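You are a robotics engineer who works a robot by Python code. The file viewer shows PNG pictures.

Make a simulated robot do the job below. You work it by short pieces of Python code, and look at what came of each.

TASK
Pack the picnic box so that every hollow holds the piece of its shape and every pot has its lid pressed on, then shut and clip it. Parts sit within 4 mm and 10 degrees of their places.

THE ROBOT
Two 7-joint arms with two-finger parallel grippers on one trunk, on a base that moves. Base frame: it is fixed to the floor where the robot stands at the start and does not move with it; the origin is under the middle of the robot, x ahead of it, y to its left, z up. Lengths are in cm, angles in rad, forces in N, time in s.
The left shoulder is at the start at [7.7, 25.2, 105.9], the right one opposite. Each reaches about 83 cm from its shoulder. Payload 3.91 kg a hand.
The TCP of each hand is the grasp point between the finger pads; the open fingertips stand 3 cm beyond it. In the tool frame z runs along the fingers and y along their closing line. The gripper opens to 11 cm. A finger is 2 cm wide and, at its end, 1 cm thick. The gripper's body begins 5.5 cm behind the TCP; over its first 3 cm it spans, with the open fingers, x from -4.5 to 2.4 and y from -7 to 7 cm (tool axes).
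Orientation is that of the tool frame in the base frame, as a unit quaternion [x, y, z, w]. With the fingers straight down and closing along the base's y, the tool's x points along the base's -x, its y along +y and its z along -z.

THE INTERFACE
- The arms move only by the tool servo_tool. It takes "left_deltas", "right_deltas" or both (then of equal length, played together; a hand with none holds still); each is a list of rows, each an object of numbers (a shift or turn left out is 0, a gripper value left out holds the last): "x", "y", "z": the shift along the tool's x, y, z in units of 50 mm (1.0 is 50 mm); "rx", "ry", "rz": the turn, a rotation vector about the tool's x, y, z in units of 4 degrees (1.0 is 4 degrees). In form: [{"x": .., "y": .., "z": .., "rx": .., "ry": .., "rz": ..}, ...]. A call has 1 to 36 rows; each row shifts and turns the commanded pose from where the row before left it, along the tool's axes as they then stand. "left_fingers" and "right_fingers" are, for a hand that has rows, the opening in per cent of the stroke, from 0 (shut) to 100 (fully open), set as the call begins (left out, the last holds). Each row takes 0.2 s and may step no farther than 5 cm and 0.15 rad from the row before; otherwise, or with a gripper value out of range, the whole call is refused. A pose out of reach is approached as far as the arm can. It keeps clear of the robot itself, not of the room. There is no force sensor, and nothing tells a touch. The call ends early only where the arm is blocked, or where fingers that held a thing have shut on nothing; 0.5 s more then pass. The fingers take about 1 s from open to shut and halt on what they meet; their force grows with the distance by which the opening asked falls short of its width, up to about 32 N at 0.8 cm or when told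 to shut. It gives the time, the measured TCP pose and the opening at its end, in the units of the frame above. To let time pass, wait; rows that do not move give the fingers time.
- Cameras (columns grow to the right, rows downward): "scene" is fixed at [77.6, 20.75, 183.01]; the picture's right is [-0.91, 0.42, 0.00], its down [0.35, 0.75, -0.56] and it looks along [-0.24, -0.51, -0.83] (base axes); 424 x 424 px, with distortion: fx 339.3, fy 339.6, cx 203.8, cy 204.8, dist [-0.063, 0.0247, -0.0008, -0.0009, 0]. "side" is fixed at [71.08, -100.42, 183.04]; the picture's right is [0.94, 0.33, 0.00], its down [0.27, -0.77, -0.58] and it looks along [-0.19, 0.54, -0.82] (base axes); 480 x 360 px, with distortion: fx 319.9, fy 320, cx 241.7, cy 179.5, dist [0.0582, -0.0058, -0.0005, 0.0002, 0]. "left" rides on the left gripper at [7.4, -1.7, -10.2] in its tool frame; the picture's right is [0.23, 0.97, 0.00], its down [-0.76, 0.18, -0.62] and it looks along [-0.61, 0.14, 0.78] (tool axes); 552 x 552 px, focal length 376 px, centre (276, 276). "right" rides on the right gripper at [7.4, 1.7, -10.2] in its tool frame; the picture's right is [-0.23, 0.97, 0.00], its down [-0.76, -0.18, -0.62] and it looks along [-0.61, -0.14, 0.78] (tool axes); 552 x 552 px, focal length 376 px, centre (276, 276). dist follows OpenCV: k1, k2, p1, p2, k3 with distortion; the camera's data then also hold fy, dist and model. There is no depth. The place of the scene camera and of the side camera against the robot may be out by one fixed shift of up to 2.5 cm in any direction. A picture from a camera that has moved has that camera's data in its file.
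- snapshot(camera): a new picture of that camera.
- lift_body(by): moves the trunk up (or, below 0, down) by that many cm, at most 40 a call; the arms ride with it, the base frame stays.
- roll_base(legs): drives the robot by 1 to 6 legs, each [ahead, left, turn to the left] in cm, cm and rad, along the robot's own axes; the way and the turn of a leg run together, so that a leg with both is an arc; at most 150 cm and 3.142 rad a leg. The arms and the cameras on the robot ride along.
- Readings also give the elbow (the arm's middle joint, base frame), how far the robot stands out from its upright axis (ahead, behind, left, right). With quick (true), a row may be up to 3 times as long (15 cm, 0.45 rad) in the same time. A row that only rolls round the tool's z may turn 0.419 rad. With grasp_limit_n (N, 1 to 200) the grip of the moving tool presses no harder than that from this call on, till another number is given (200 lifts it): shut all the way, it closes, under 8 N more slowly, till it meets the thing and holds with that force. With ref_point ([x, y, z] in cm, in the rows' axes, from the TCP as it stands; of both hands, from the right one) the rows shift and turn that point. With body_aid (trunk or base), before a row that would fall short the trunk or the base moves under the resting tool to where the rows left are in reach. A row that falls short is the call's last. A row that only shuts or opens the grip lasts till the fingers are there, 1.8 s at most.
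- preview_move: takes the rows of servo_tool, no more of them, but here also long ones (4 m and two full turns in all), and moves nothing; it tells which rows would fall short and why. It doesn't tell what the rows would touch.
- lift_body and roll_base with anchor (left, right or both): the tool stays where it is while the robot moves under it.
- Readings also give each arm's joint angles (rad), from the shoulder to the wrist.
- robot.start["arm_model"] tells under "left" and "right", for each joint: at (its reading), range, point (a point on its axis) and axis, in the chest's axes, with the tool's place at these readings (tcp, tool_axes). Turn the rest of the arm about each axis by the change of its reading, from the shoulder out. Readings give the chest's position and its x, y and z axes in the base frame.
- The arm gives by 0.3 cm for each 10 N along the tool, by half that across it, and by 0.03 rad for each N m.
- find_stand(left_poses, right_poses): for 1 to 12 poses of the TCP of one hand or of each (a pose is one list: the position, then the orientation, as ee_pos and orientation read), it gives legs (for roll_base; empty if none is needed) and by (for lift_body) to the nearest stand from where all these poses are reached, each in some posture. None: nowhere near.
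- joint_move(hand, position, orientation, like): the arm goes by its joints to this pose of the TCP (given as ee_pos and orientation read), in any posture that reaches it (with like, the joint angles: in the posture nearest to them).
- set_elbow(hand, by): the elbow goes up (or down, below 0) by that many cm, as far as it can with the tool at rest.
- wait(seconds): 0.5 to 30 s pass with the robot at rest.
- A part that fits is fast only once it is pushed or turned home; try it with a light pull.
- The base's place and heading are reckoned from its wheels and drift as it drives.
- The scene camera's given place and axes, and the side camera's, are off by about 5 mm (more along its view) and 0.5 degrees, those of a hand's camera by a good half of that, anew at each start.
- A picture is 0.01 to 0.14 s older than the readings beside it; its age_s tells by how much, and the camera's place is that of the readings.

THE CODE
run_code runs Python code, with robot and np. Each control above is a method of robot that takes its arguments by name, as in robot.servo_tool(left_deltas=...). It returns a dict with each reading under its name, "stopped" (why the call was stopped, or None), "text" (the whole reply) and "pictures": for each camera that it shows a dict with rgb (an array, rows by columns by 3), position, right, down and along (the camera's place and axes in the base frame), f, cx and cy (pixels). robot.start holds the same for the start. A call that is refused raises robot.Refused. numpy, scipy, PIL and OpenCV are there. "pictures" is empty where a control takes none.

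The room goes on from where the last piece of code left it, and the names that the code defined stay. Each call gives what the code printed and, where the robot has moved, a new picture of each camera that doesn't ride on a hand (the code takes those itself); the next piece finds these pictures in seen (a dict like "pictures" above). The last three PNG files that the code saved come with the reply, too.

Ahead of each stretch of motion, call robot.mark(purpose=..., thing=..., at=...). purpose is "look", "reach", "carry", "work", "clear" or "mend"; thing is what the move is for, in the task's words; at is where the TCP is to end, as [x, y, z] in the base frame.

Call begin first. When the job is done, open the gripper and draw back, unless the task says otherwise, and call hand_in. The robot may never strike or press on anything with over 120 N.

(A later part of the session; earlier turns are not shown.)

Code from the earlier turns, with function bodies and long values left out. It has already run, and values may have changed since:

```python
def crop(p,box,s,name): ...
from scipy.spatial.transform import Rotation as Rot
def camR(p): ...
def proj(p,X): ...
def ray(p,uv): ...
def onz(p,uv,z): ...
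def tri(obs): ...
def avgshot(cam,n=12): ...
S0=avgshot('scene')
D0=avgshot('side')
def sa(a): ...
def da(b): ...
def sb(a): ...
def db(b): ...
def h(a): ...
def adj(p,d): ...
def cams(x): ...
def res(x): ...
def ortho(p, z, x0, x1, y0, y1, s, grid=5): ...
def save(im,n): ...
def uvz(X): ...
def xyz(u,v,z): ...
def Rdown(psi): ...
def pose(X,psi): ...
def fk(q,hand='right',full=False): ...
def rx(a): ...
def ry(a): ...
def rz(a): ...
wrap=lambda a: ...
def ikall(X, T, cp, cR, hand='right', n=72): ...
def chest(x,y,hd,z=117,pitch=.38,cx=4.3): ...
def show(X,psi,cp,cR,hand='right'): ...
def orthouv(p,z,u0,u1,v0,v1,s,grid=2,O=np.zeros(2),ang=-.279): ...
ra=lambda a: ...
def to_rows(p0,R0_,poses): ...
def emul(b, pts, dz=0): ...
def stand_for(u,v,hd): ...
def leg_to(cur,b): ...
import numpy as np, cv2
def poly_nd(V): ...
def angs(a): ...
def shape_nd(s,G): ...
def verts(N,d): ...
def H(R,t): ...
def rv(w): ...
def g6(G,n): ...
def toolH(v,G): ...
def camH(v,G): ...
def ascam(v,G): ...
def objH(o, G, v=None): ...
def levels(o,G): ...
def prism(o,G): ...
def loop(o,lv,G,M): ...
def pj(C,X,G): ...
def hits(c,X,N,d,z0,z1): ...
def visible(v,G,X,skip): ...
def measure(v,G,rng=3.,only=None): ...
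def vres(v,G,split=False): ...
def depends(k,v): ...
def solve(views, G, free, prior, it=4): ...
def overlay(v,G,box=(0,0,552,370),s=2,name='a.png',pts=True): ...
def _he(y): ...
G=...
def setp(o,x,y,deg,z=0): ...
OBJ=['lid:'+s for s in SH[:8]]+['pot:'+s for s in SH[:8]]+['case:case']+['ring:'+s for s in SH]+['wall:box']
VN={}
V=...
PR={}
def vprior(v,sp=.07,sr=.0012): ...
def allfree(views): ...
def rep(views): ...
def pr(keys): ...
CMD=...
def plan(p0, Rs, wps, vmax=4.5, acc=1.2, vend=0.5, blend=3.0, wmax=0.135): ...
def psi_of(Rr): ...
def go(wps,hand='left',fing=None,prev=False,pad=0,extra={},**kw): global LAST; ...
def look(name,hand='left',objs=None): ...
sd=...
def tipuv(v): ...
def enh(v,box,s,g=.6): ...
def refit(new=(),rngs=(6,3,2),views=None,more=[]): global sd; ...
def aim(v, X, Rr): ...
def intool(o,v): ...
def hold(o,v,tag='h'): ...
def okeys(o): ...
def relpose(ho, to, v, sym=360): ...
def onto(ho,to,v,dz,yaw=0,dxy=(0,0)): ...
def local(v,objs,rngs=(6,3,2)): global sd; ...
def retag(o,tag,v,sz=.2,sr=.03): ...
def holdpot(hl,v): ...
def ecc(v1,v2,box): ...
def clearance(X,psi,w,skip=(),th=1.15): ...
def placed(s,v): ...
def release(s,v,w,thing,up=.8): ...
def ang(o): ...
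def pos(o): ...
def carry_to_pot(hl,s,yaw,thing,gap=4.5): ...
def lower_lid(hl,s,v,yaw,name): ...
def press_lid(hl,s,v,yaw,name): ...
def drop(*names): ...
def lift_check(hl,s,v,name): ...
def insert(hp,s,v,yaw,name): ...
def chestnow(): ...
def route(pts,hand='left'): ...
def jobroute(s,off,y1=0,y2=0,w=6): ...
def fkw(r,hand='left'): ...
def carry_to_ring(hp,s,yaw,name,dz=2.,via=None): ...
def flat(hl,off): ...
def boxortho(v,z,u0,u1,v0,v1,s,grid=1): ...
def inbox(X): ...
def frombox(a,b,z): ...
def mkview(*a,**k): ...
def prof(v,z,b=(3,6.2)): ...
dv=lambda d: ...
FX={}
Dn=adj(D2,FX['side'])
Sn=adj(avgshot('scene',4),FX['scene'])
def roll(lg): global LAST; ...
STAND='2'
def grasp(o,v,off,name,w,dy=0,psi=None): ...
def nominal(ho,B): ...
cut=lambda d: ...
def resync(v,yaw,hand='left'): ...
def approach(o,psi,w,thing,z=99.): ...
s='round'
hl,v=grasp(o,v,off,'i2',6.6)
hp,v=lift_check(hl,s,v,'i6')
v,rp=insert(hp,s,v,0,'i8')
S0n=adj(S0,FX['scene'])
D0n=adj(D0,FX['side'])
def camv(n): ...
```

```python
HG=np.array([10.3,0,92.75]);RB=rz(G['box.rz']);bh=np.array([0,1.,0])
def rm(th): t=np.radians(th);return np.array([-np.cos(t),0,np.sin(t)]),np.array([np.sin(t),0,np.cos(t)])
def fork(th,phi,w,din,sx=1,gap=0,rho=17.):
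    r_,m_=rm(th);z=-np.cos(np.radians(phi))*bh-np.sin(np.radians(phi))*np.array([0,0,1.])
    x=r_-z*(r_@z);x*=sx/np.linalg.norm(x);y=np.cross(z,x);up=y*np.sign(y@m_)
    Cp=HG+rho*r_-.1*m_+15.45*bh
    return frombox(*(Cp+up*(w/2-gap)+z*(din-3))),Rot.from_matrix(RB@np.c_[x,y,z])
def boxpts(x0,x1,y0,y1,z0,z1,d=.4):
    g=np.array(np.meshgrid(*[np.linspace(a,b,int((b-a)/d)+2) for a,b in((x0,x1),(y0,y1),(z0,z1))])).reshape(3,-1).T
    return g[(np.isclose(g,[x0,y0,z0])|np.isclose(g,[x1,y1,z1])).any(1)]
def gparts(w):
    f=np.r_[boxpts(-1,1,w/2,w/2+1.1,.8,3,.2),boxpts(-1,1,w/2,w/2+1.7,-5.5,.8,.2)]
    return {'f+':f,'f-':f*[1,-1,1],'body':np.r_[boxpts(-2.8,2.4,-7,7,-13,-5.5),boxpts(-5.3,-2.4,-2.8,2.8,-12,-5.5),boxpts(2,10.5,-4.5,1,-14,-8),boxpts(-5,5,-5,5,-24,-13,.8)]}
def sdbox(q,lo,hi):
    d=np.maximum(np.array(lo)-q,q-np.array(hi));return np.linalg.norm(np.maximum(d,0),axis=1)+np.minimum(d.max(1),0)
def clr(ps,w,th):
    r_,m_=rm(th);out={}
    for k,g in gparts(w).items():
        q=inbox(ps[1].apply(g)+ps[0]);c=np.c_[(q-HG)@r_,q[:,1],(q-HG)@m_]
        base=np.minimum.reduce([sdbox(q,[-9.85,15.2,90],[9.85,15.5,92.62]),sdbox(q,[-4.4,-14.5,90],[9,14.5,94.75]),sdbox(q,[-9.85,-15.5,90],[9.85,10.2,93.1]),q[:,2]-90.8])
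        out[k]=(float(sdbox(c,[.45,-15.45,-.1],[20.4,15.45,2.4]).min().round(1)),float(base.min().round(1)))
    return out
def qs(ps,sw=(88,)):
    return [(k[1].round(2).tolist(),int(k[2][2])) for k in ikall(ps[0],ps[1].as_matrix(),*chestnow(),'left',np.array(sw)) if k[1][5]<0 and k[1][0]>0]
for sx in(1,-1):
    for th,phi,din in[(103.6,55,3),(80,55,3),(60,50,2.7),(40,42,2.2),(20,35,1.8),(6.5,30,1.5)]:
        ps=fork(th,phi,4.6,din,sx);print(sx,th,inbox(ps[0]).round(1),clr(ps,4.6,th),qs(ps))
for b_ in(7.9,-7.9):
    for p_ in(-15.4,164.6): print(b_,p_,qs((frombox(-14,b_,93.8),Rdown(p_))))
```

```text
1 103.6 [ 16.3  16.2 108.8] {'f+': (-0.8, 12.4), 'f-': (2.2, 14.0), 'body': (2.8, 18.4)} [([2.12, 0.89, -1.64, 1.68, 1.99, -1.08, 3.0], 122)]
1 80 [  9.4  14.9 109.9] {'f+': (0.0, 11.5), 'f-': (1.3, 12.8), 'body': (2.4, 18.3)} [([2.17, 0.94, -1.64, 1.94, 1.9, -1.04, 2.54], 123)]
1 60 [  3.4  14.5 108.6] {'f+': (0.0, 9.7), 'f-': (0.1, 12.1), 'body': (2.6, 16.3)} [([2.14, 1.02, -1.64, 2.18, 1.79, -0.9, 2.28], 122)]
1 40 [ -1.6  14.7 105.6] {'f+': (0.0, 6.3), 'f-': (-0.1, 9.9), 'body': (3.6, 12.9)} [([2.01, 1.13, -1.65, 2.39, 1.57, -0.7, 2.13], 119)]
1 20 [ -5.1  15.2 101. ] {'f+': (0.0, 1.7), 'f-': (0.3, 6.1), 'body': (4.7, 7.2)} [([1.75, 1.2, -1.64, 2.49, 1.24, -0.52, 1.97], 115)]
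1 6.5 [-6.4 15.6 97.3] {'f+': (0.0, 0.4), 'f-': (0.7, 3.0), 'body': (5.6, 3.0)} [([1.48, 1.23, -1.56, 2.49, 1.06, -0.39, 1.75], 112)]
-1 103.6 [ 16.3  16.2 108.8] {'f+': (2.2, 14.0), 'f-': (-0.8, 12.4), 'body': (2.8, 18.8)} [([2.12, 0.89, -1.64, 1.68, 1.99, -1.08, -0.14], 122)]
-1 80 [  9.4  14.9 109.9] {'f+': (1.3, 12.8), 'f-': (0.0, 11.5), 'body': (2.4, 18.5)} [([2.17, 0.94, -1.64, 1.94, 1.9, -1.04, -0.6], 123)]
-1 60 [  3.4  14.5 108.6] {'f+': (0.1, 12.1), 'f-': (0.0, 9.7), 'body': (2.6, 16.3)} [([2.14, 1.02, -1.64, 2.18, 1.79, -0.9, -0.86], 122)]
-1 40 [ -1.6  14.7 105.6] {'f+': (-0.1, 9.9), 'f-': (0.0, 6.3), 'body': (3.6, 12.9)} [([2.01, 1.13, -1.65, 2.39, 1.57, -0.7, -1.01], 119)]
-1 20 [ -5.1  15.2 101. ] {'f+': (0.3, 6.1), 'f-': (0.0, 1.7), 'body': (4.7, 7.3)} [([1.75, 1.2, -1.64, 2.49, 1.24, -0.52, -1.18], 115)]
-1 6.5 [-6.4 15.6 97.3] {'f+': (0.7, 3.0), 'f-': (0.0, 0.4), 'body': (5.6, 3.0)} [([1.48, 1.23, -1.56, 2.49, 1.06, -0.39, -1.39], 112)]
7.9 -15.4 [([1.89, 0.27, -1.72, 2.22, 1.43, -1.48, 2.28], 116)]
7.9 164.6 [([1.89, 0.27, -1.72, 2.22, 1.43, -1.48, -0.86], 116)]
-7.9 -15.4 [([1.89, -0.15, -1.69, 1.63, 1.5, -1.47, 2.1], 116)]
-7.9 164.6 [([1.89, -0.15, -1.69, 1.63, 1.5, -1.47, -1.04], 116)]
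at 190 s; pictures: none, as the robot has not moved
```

```python
def fork(th,phi,w,din,gap=0,rho=16.5,gam=8,roll=None):
    r_,m_=rm(th);g=np.radians(gam);z=-np.cos(np.radians(phi))*np.array([np.sin(g),np.cos(g),0])-np.sin(np.radians(phi))*np.array([0,0,1.])
    rr=r_ if roll is None else rm(roll)[0]
    x=rr-z*(rr@z);x/=np.linalg.norm(x);y=np.cross(z,x);up=y*np.sign(y@m_)
    Cp=HG+rho*r_-.1*m_+15.45*bh
    return frombox(*(Cp+up*(w/2-gap)+z*(din-3))),Rot.from_matrix(RB@np.c_[x,y,z])
def od(ps): return (ps[0]-g6(G,'stand'+STAND)[:3]-[.17,0,-.08],ps[1])
F0=fork(103.6,48,6,3.2,gap=1.75,gam=0,roll=95)
def arc(th,w=5.2):
    I=lambda y:np.interp(th,[6.5,20,40,60,80,103.6],y)
    return fork(th,I([30,32,36,41,45,48]),w,I([1.6,1.9,2.3,2.7,3,3.2]),gap=I([0,0,0,0,0,1.35]),gam=I([9,9,9,6,3,0]),roll=I([6.5,20,40,60,78,95]))
pre=(F0[0]-F0[1].apply([0,0,7.5]),F0[1])
c,Rc=CMD['left'];A=(np.r_[c[:2],102],Rc)
mid=(frombox(6,19,111),Rc*Rot.from_rotvec(.55*(Rc.inv()*pre[1]).as_rotvec()))
path=plan(c,Rc,[A,mid,pre],blend=4)
for p_ in path[::2]+[pre]: print(inbox(p_[0]).round(1),clr(p_,6,103.6),qs(p_))
print('in',clr(F0,6,103.6),qs(F0))
for th in(95,80,60,40,20,6.5): print(th,clr(arc(th),5.2,th),qs(arc(th)))
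print(robot.preview_move(left_deltas=to_rows(c,Rc,[A,mid,pre,F0]+[arc(t) for t in np.linspace(100,6.5,15)]))['text'])
```

```text
[ 5.7 10.9 97.6] {'f+': (3.9, -0.2), 'f-': (3.8, -0.2), 'body': (1.7, 8.3)} [([1.95, 0.53, -1.63, 1.82, 1.55, -1.52, 1.61], 118)]
[  5.7  11.1 102. ] {'f+': (5.0, 4.2), 'f-': (4.8, 4.2), 'body': (2.6, 12.7)} [([2.02, 0.54, -1.59, 1.82, 1.65, -1.57, 1.63], 120)]
[  5.8  13.2 104.6] {'f+': (6.4, 6.7), 'f-': (4.7, 7.0), 'body': (2.2, 14.9)} [([2.07, 0.65, -1.58, 1.85, 1.78, -1.52, 1.78], 121)]
[  5.9  15.4 107. ] {'f+': (8.1, 9.4), 'f-': (4.5, 9.5), 'body': (2.4, 17.1)} [([2.13, 0.76, -1.59, 1.88, 1.89, -1.45, 1.93], 123)]
[  5.9  17.6 109.4] {'f+': (9.9, 12.2), 'f-': (4.2, 11.9), 'body': (2.4, 19.7)} [([2.19, 0.87, -1.62, 1.91, 2.0, -1.37, 2.09], 124)]
[  7.1  19.2 111.3] {'f+': (10.2, 14.3), 'f-': (3.4, 14.0), 'body': (5.0, 22.0)} [([2.25, 0.96, -1.66, 1.91, 2.09, -1.3, 2.23], 124)]
[ 10.1  19.6 112.4] {'f+': (8.0, 15.3), 'f-': (1.3, 15.6), 'body': (6.9, 23.1)} [([2.27, 1.0, -1.69, 1.83, 2.14, -1.21, 2.35], 124)]
[ 12.9  20.1 113.3] {'f+': (5.4, 16.4), 'f-': (1.7, 17.5), 'body': (8.8, 23.5)} [([2.28, 1.02, -1.71, 1.78, 2.17, -1.13, 2.49], 124)]
[ 14.7  20.4 113.9] {'f+': (3.8, 17.2), 'f-': (2.4, 18.8), 'body': (9.7, 23.6)} [([2.28, 1.03, -1.72, 1.74, 2.18, -1.08, 2.58], 124)]
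[ 15.3  20.5 114.1] {'f+': (3.2, 17.5), 'f-': (2.8, 19.3), 'body': (10.0, 23.7)} [([2.28, 1.03, -1.73, 1.73, 2.18, -1.06, 2.62], 124)]
[ 15.3  20.5 114.1] {'f+': (3.2, 17.5), 'f-': (2.8, 19.3), 'body': (10.0, 23.7)} [([2.28, 1.03, -1.73, 1.73, 2.18, -1.06, 2.62], 124)]
in {'f+': (1.1, 11.5), 'f-': (1.5, 14.1), 'body': (2.5, 17.0)} [([2.1, 0.93, -1.65, 1.74, 2.03, -0.95, 2.7], 121)]
95 {'f+': (0.6, 11.5), 'f-': (1.6, 13.5), 'body': (2.5, 17.1)} [([2.11, 0.96, -1.65, 1.81, 2.04, -0.93, 2.56], 121)]
80 {'f+': (-0.0, 11.2), 'f-': (1.9, 13.0), 'body': (2.4, 16.7)} [([2.12, 1.0, -1.65, 1.94, 2.03, -0.88, 2.35], 121)]
60 {'f+': (0.0, 9.4), 'f-': (0.8, 12.2), 'body': (2.8, 15.0)} [([2.08, 1.07, -1.65, 2.14, 1.97, -0.76, 2.07], 120)]
40 {'f+': (0.0, 6.0), 'f-': (0.5, 10.0), 'body': (3.9, 11.9)} [([1.95, 1.14, -1.64, 2.29, 1.9, -0.62, 1.77], 118)]
20 {'f+': (0.0, 1.4), 'f-': (0.8, 6.3), 'body': (5.1, 6.7)} [([1.72, 1.19, -1.61, 2.38, 1.71, -0.49, 1.5], 114)]
6.5 {'f+': (0.0, 0.3), 'f-': (1.1, 3.3), 'body': (5.2, 3.0)} [([1.54, 1.2, -1.57, 2.38, 1.63, -0.42, 1.24], 112)]
every row is in reach
at 190 s; pictures: scene, side
```

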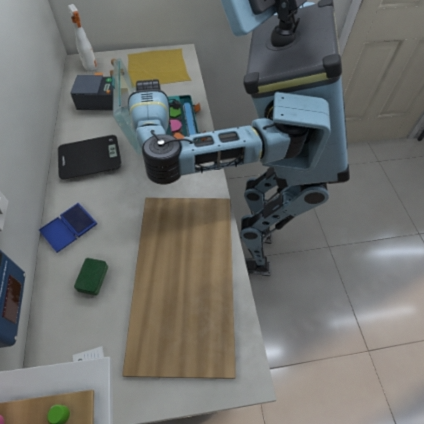

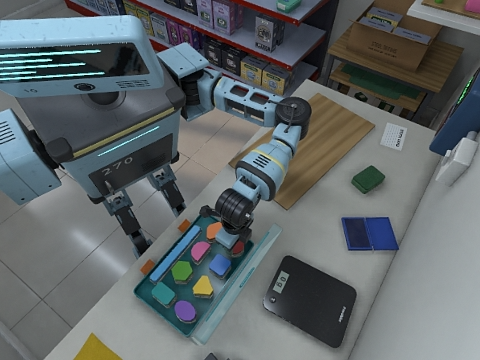

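```python
release('round',v,6.0,'round pot with its lid',up=.5)
robot.mark(purpose='reach',thing='cover of the picnic box',at=list(map(float,F0[0])))
c,Rc=CMD['left']
go([(np.r_[c[:2],102],Rc),od(mid),od(pre)],blend=4)
v=look('j1');local(v,[]);im=overlay(v,G,name=None)
def coverpts(th):
    r_,m_=rm(th);return [np.array([frombox(*(HG+r*r_+b*bh+m*m_)) for r,b in[(.45,-15.45),(20.4,-15.45),(20.4,15.45),(.45,15.45)]]) for m in(-.1,2.4)]
def drawcover(im,cam,th,s,o=(0,0)):
    for Lp,col in zip(coverpts(th),[(255,255,0),(255,0,255)]): cv2.polylines(im,[((proj(cam,Lp)-o)*s).astype(np.int32)],True,col,1,cv2.LINE_AA)
    return im
save(drawcover(im,ascam(v,G),103.6,2),'a.png')
def fixedviews(th=None,name='b.png'):
    global Dn,Sn
    Dn=adj(avgshot('side',5),FX['side']);Sn=adj(avgshot('scene',5),FX['scene'])
    a=cv2.resize(Dn['rgb'][180:355,115:295],None,fx=5,fy=5,interpolation=cv2.INTER_CUBIC);b=cv2.resize(Sn['rgb'][50:175,105:220],None,fx=7,fy=7,interpolation=cv2.INTER_CUBIC)
    if th is not None: drawcover(a,Dn,th,5,(115,180));drawcover(b,Sn,th,7,(105,50))
    save(np.hstack([a,b]),name)
fixedviews(103.6)
```

```text
t 190.6 rows 2 stopped None pos [56.25, -65.02, 97.15] err [ 0.32  0.12 -0.07] [-0.005  0.002 -0.002] grip 5.96 elbow [61.96, -35.2, 118.72] q [1.972, 0.532, -1.669, 1.82, 1.569, -1.48, 1.6] chest [13.82, -50.17, 119.22] base [11.4, -48.4, -0.581]
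t 194.6 rows 19 stopped None pos [67.79, -58.39, 114.08] err [ 0.3   0.11 -0.13] [-0.005  0.003 -0.007] grip 5.96 elbow [60.41, -18.4, 121.02] q [2.049, 1.033, -1.412, 1.733, 2.056, -1.175, 2.69] chest [13.86, -50.18, 119.19] base [11.4, -48.4, -0.581]
j1 634 med px 0.33 [ 0.031  0.003  0.007  0.    -0.002  0.001]
at 195 s; pictures: scene, side, a.png, b.png
```

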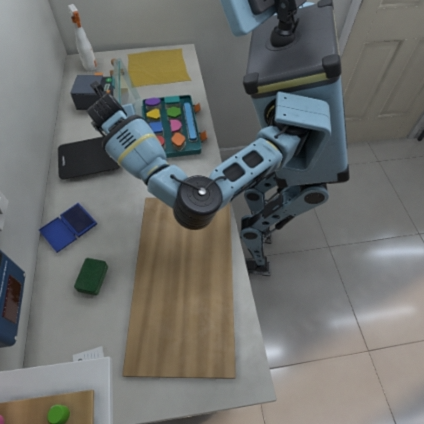

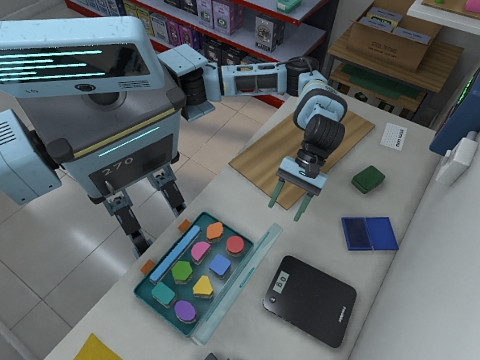

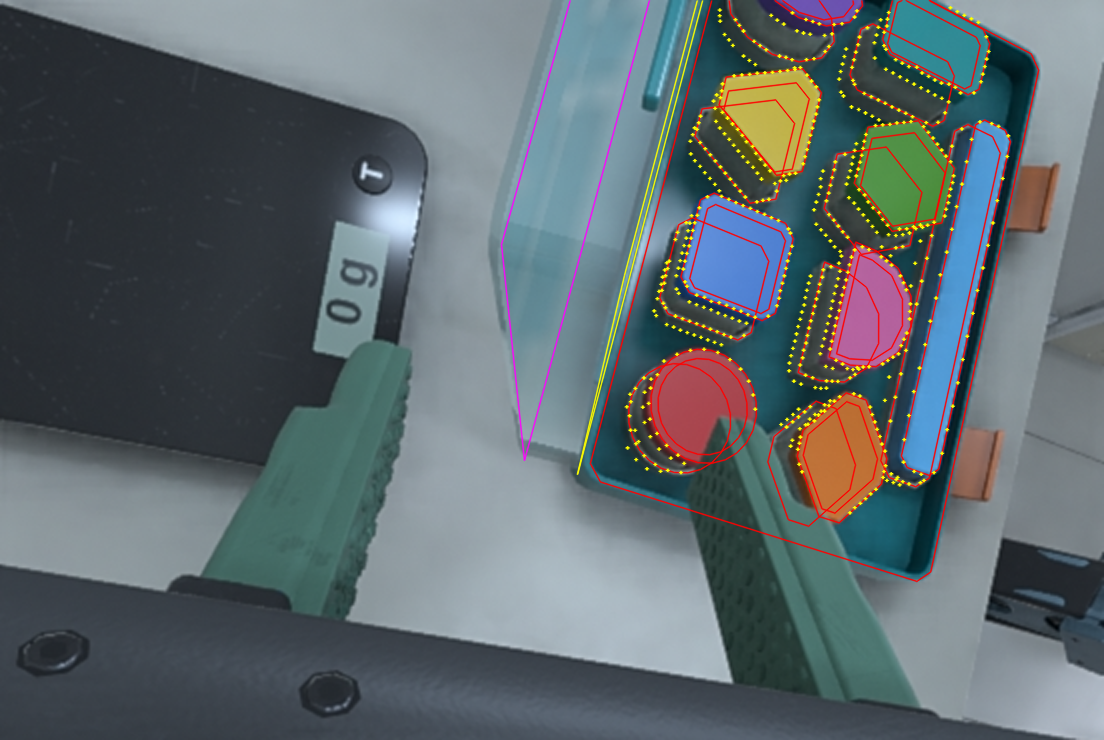

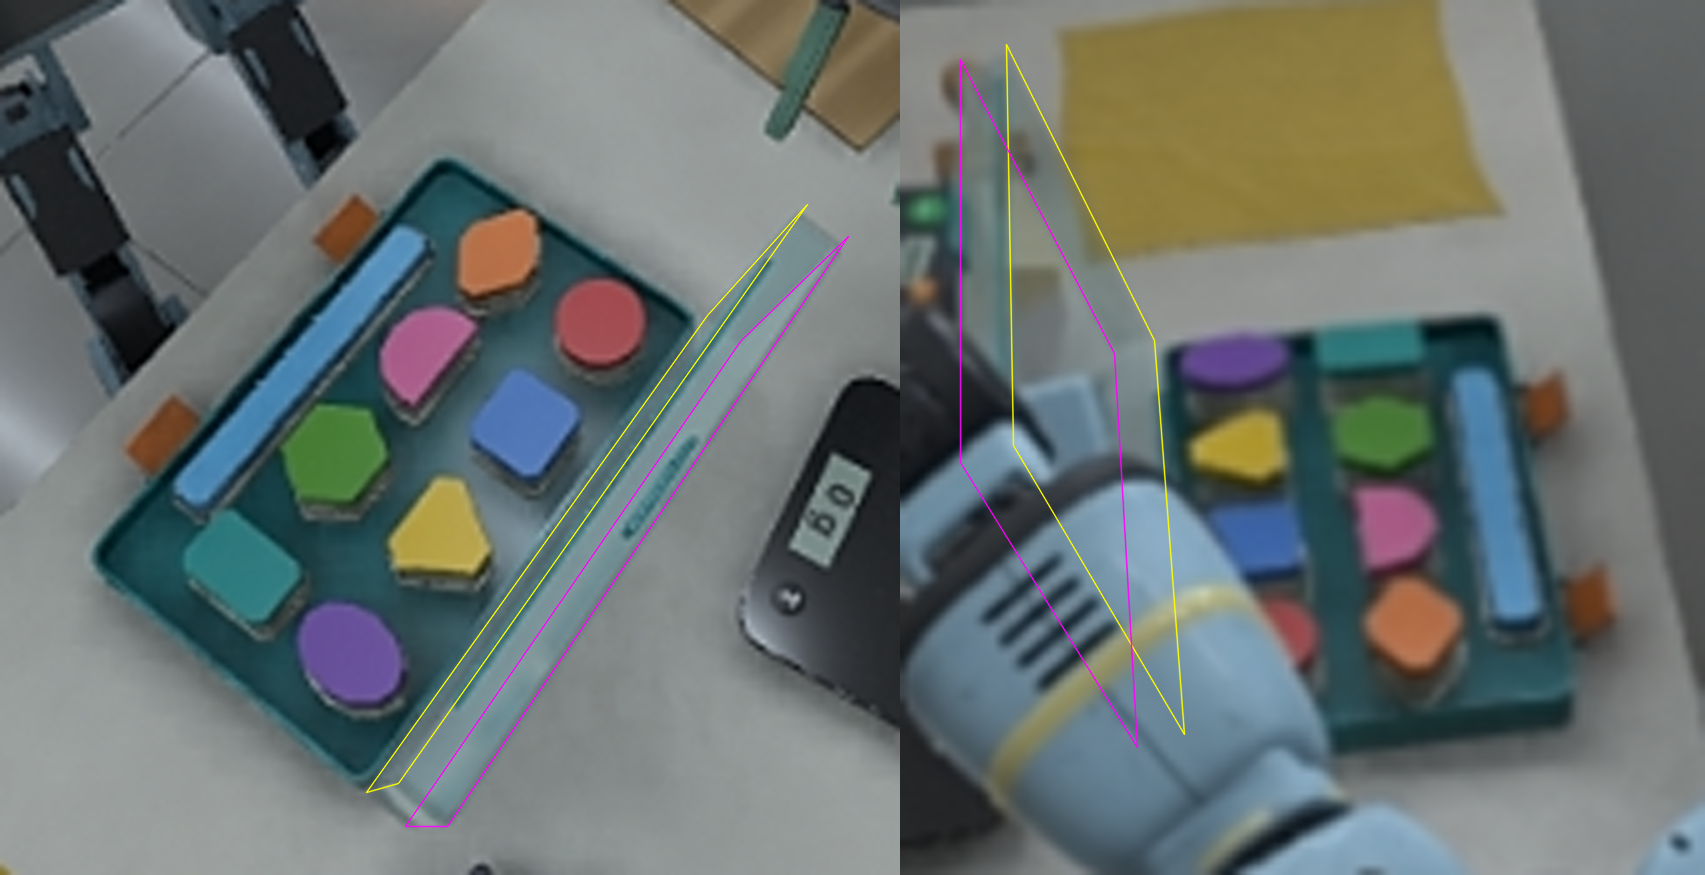

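```python
for o_ in OBJ:
    if o_.endswith(':p') and not o_.startswith('pot'): PR[o_+'.z']=(G[o_+'.z'],.3);PR[o_+'.rx']=(0,.03);PR[o_+'.ry']=(0,.03)
for w in V: w['skip']=list(w['skip'])+[(o_,lv) for o_ in OBJ if o_.startswith('pot') for lv in('bot','ridge')]
refit([v],rngs=(4,3,2))
for o_ in OBJ:
    if o_.endswith(':p') and not o_.startswith('pot'):
        s_=o_.split(':')[1];sym={'round':1e-3,'square':90,'hex':60,'tri':120,'half':360}.get(s_,180);print(o_,relpose(o_,'ring:'+s_,v,sym),round(sd[o_+'.z'],3))
save(enh(v,(230,0,552,300),3.6,.8),'a.png')
```

```text
i1 87 med px 0.36 [ 0.01  -0.031 -0.034 -0.     0.    -0.   ]
i3 113 med px 0.28 [-0.004  0.025  0.002 -0.    -0.    -0.   ]
i7 353 med px 0.22 [-0.018 -0.021 -0.047  0.     0.001 -0.001]
j1 614 med px 0.22 [ 0.012 -0.013  0.02   0.    -0.001  0.001]
zb 90.774(0.024), zf 91.154(0.030), fy 0.051(0.007), hlid 0.796(0.005), hpot 3.340(0.007), olid 0.314(0.002)
he [-0.162 -0.164 -0.115 -0.002 -0.001 -0.003]
lid:square:p (array([ 0.105, -0.027,  2.805]), array([ 0.25, -0.25,  0.13])) 0.028
lid:diamond:p (array([-0.047,  0.08 ,  2.706]), array([-0.68,  2.39,  0.56])) 0.031
lid:half:p (array([0.101, 0.029, 2.809]), array([ 0.21, -0.29,  0.21])) 0.029
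lid:rect:p (array([ 0.075, -0.036,  2.815]), array([ 0.13,  0.02, -0.68])) 0.032
lid:hex:p (array([ 0.108, -0.007,  2.801]), array([-0.7 , -0.2 , -0.39])) 0.03
case:case:p (array([-0.012, -0.048, -0.005]), array([-0.17,  0.59, -0.03])) 0.109
lid:tri:p (array([0.095, 0.027, 2.821]), array([-0.32, -0.65, -0.24])) 0.029
lid:oval:p (array([0.097, 0.001, 2.792]), array([-0.03, -0.  ,  0.01])) 0.111
lid:round:p (array([ 0.059, -0.031,  2.867]), array([-0.52,  0.97, -0.  ])) 0.14
at 195 s; pictures: a.png
```

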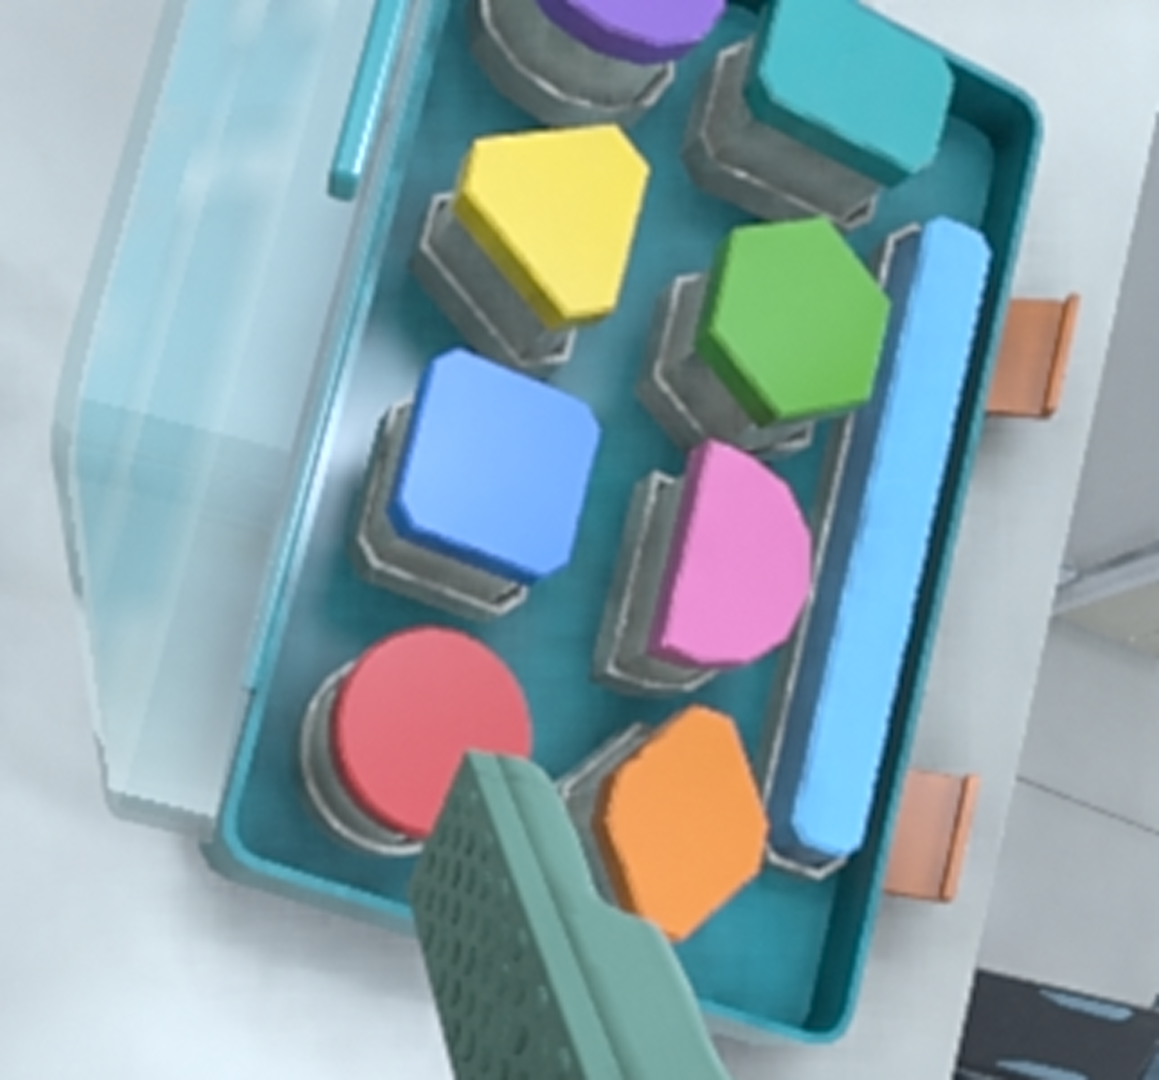

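```python
go([od(F0)],vmax=2.)
robot.mark(purpose='work',thing='cover of the picnic box',at=list(map(float,arc(6.5)[0])))
go([od(arc(t)) for t in np.linspace(100,55,10)],vmax=1.6,acc=.6,vend=.4,fing=5.2,blend=.8)
v=look('j2');drop('j2');save(drawcover(cv2.resize(v['rgb'][:370],None,fx=2,fy=2),ascam(v,G),55,2),'a.png');fixedviews(55)
```

```text
t 196.3 rows 6 stopped None pos [66.39, -63.28, 108.71] err [0.23 0.07 0.08] [-0.     0.005 -0.004] grip 5.96 elbow [61.74, -21.56, 119.25] q [1.983, 0.934, -1.489, 1.744, 1.962, -1.021, 2.744] chest [13.87, -50.21, 119.14] base [11.4, -48.4, -0.581]
t 199.0 rows 11 stopped None pos [53.92, -60.82, 107.88] err [0.26 0.09 0.04] [-0.001  0.006 -0.004] grip 5.28 elbow [59.71, -16.45, 116.87] q [1.84, 1.087, -1.389, 2.187, 1.88, -0.833, 2.054] chest [13.86, -50.21, 119.15] base [11.4, -48.4, -0.581]
at 199 s; pictures: scene, side, a.png, b.png
```

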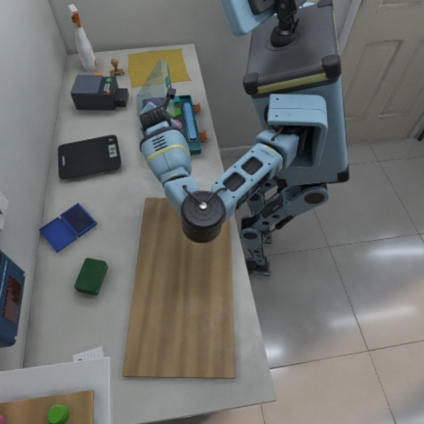

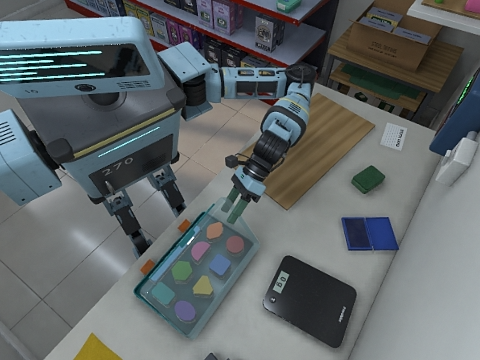

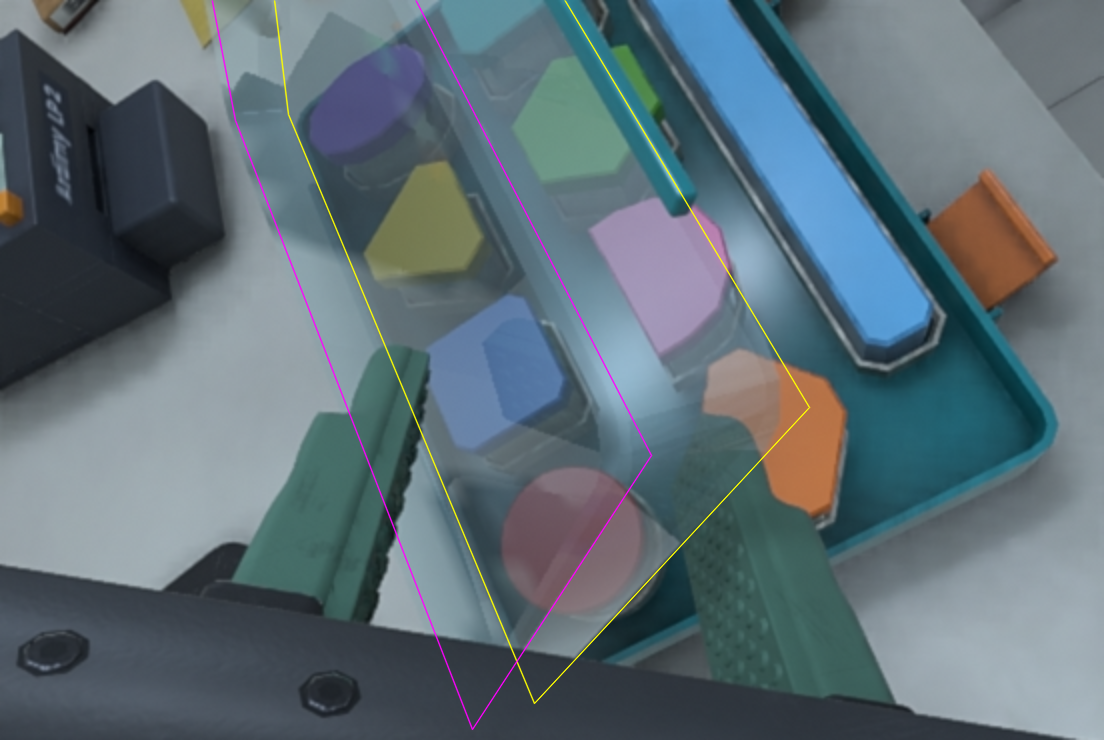

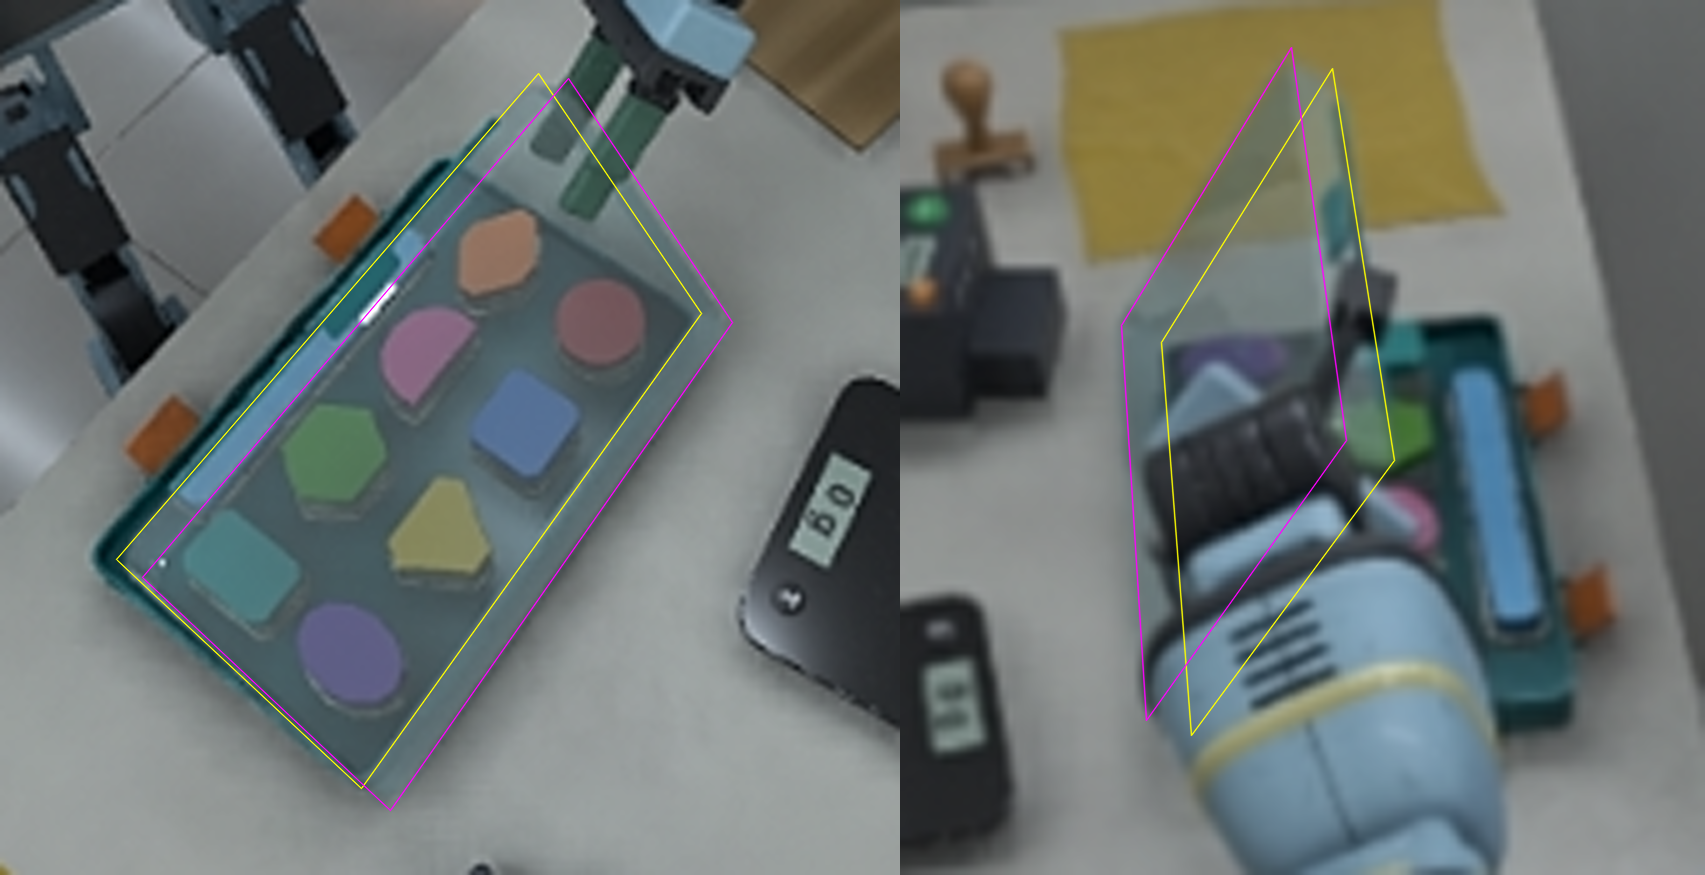

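```python
go([od(arc(t)) for t in np.linspace(50,6.8,10)],vmax=1.6,acc=.6,vend=.3,blend=.8)
v=look('j3');drop('j3');save(drawcover(cv2.resize(v['rgb'][:370],None,fx=2,fy=2),ascam(v,G),6.8,2),'a.png');fixedviews(6.8)
T=toolH(v,G);print(clr((T[:3,3],Rot.from_matrix(T[:3,:3])),5.28,6.8))
```

```text
t 201.7 rows 12 stopped None pos [46.12, -57.74, 97.57] err [ 0.22  0.15 -0.03] [-0.001  0.003 -0.   ] grip 5.3 elbow [56.57, -12.58, 111.96] q [1.496, 1.199, -1.513, 2.391, 1.616, -0.44, 1.264] chest [13.87, -50.2, 119.15] base [11.4, -48.4, -0.581]
{'f+': (0.1, 0.3), 'f-': (1.2, 3.5), 'body': (5.4, 3.1)}
at 202 s; pictures: scene, side, a.png, b.png
```

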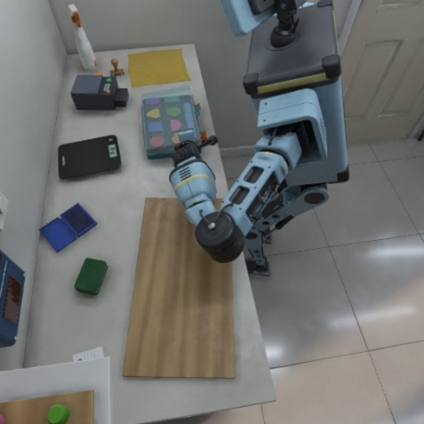

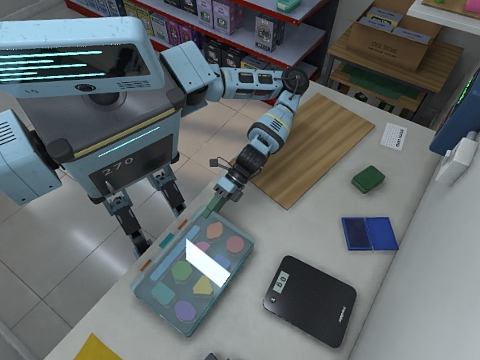

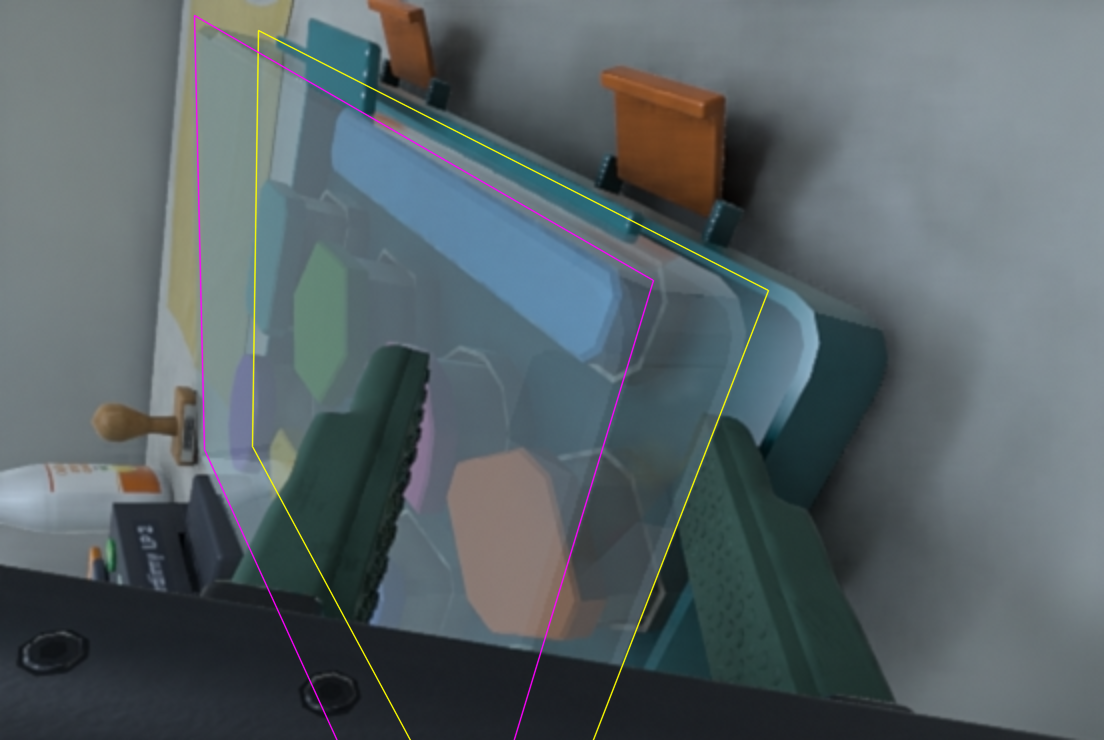

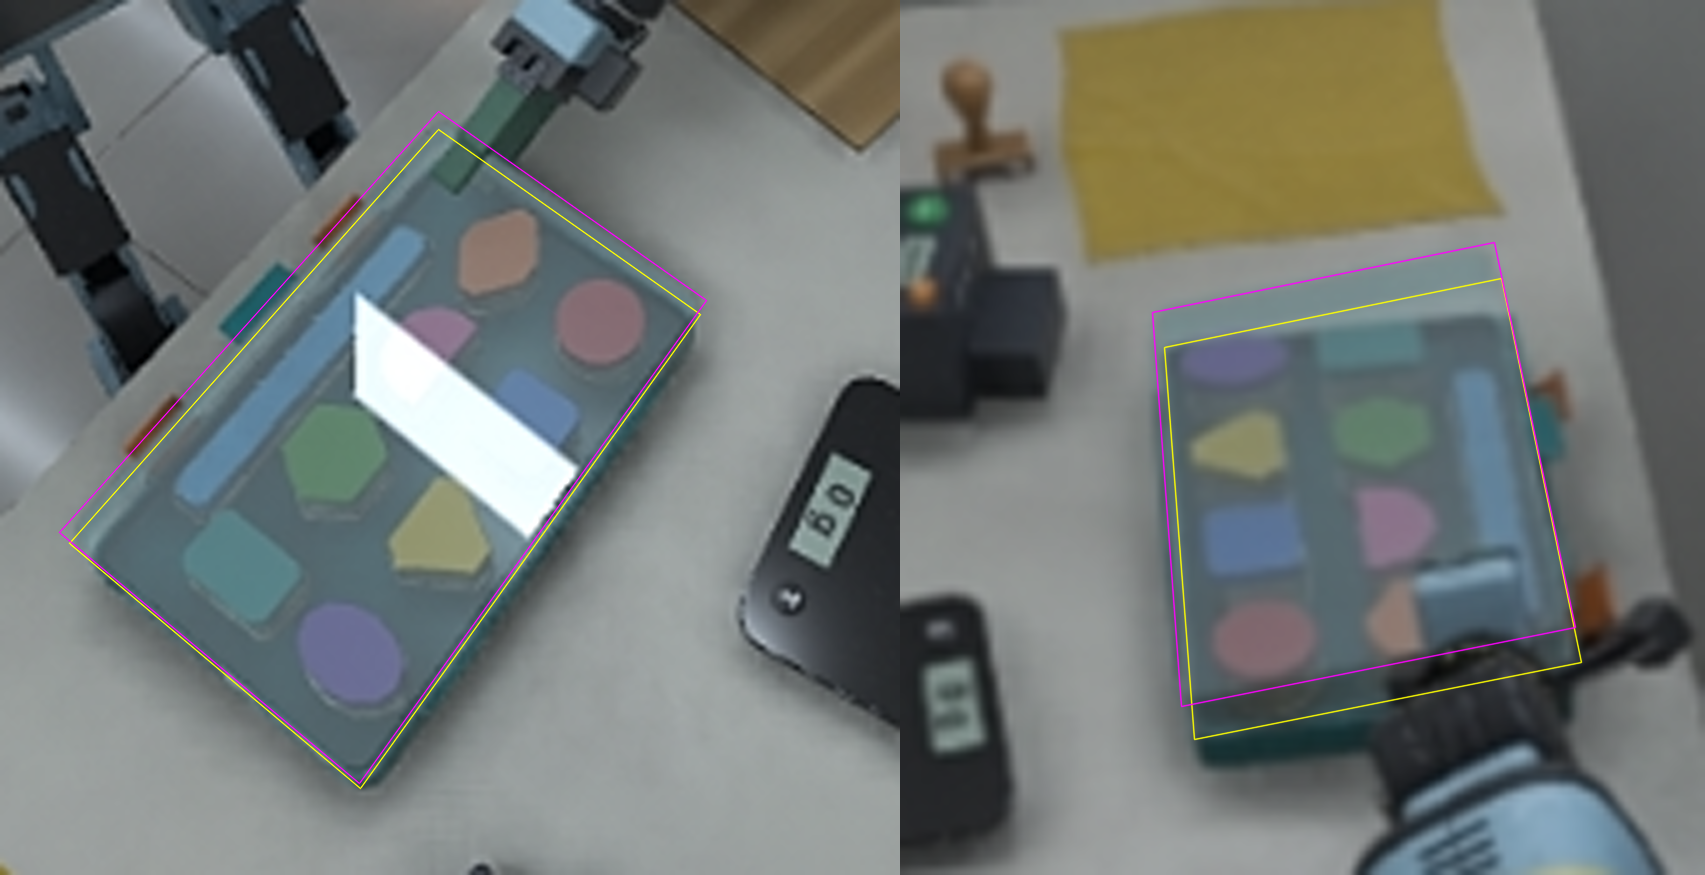

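```python
Rt=Rot.from_matrix(T[:3,:3]);dW=RB@np.array([.3,3.,.1])
for f_ in(.2,.4,.6,1): print(clr((T[:3,3]+f_*dW,Rt),5.3,0))
assert min(clr((T[:3,3]+f_*dW,Rt),5.3,0)['f+'][1] for f_ in np.linspace(0,1,11))>=.1
robot.mark(purpose='clear',thing='cover of the picnic box',at=list(map(float,CMD['left'][0]+dW)))
go([(CMD['left'][0]+dW,CMD['left'][1])],vmax=.7,acc=.5,vend=.5)
v=look('j4');drop('j4');save(drawcover(cv2.resize(v['rgb'][:370],None,fx=2,fy=2),ascam(v,G),0,2),'a.png');fixedviews(0)
save(enh(v,(150,0,470,230),4,.8),'c.png')
```

```text
{'f+': (-0.6, 0.2), 'f-': (3.1, 3.5), 'body': (6.5, 3.2)}
{'f+': (-0.0, 0.5), 'f-': (3.1, 3.5), 'body': (7.1, 3.2)}
{'f+': (0.6, 1.0), 'f-': (3.1, 3.5), 'body': (7.6, 3.2)}
{'f+': (1.8, 2.1), 'f-': (3.2, 3.6), 'body': (8.6, 3.2)}
t 203.3 rows 6 stopped None pos [47.17, -54.99, 97.65] err [ 0.18  0.09 -0.05] [-0.     0.004  0.002] grip 5.26 elbow [55.15, -9.62, 113.23] q [1.457, 1.304, -1.477, 2.398, 1.813, -0.456, 1.04] chest [13.86, -50.2, 119.15] base [11.4, -48.4, -0.581]
at 203 s; pictures: scene, side, a.png, b.png, c.png
```

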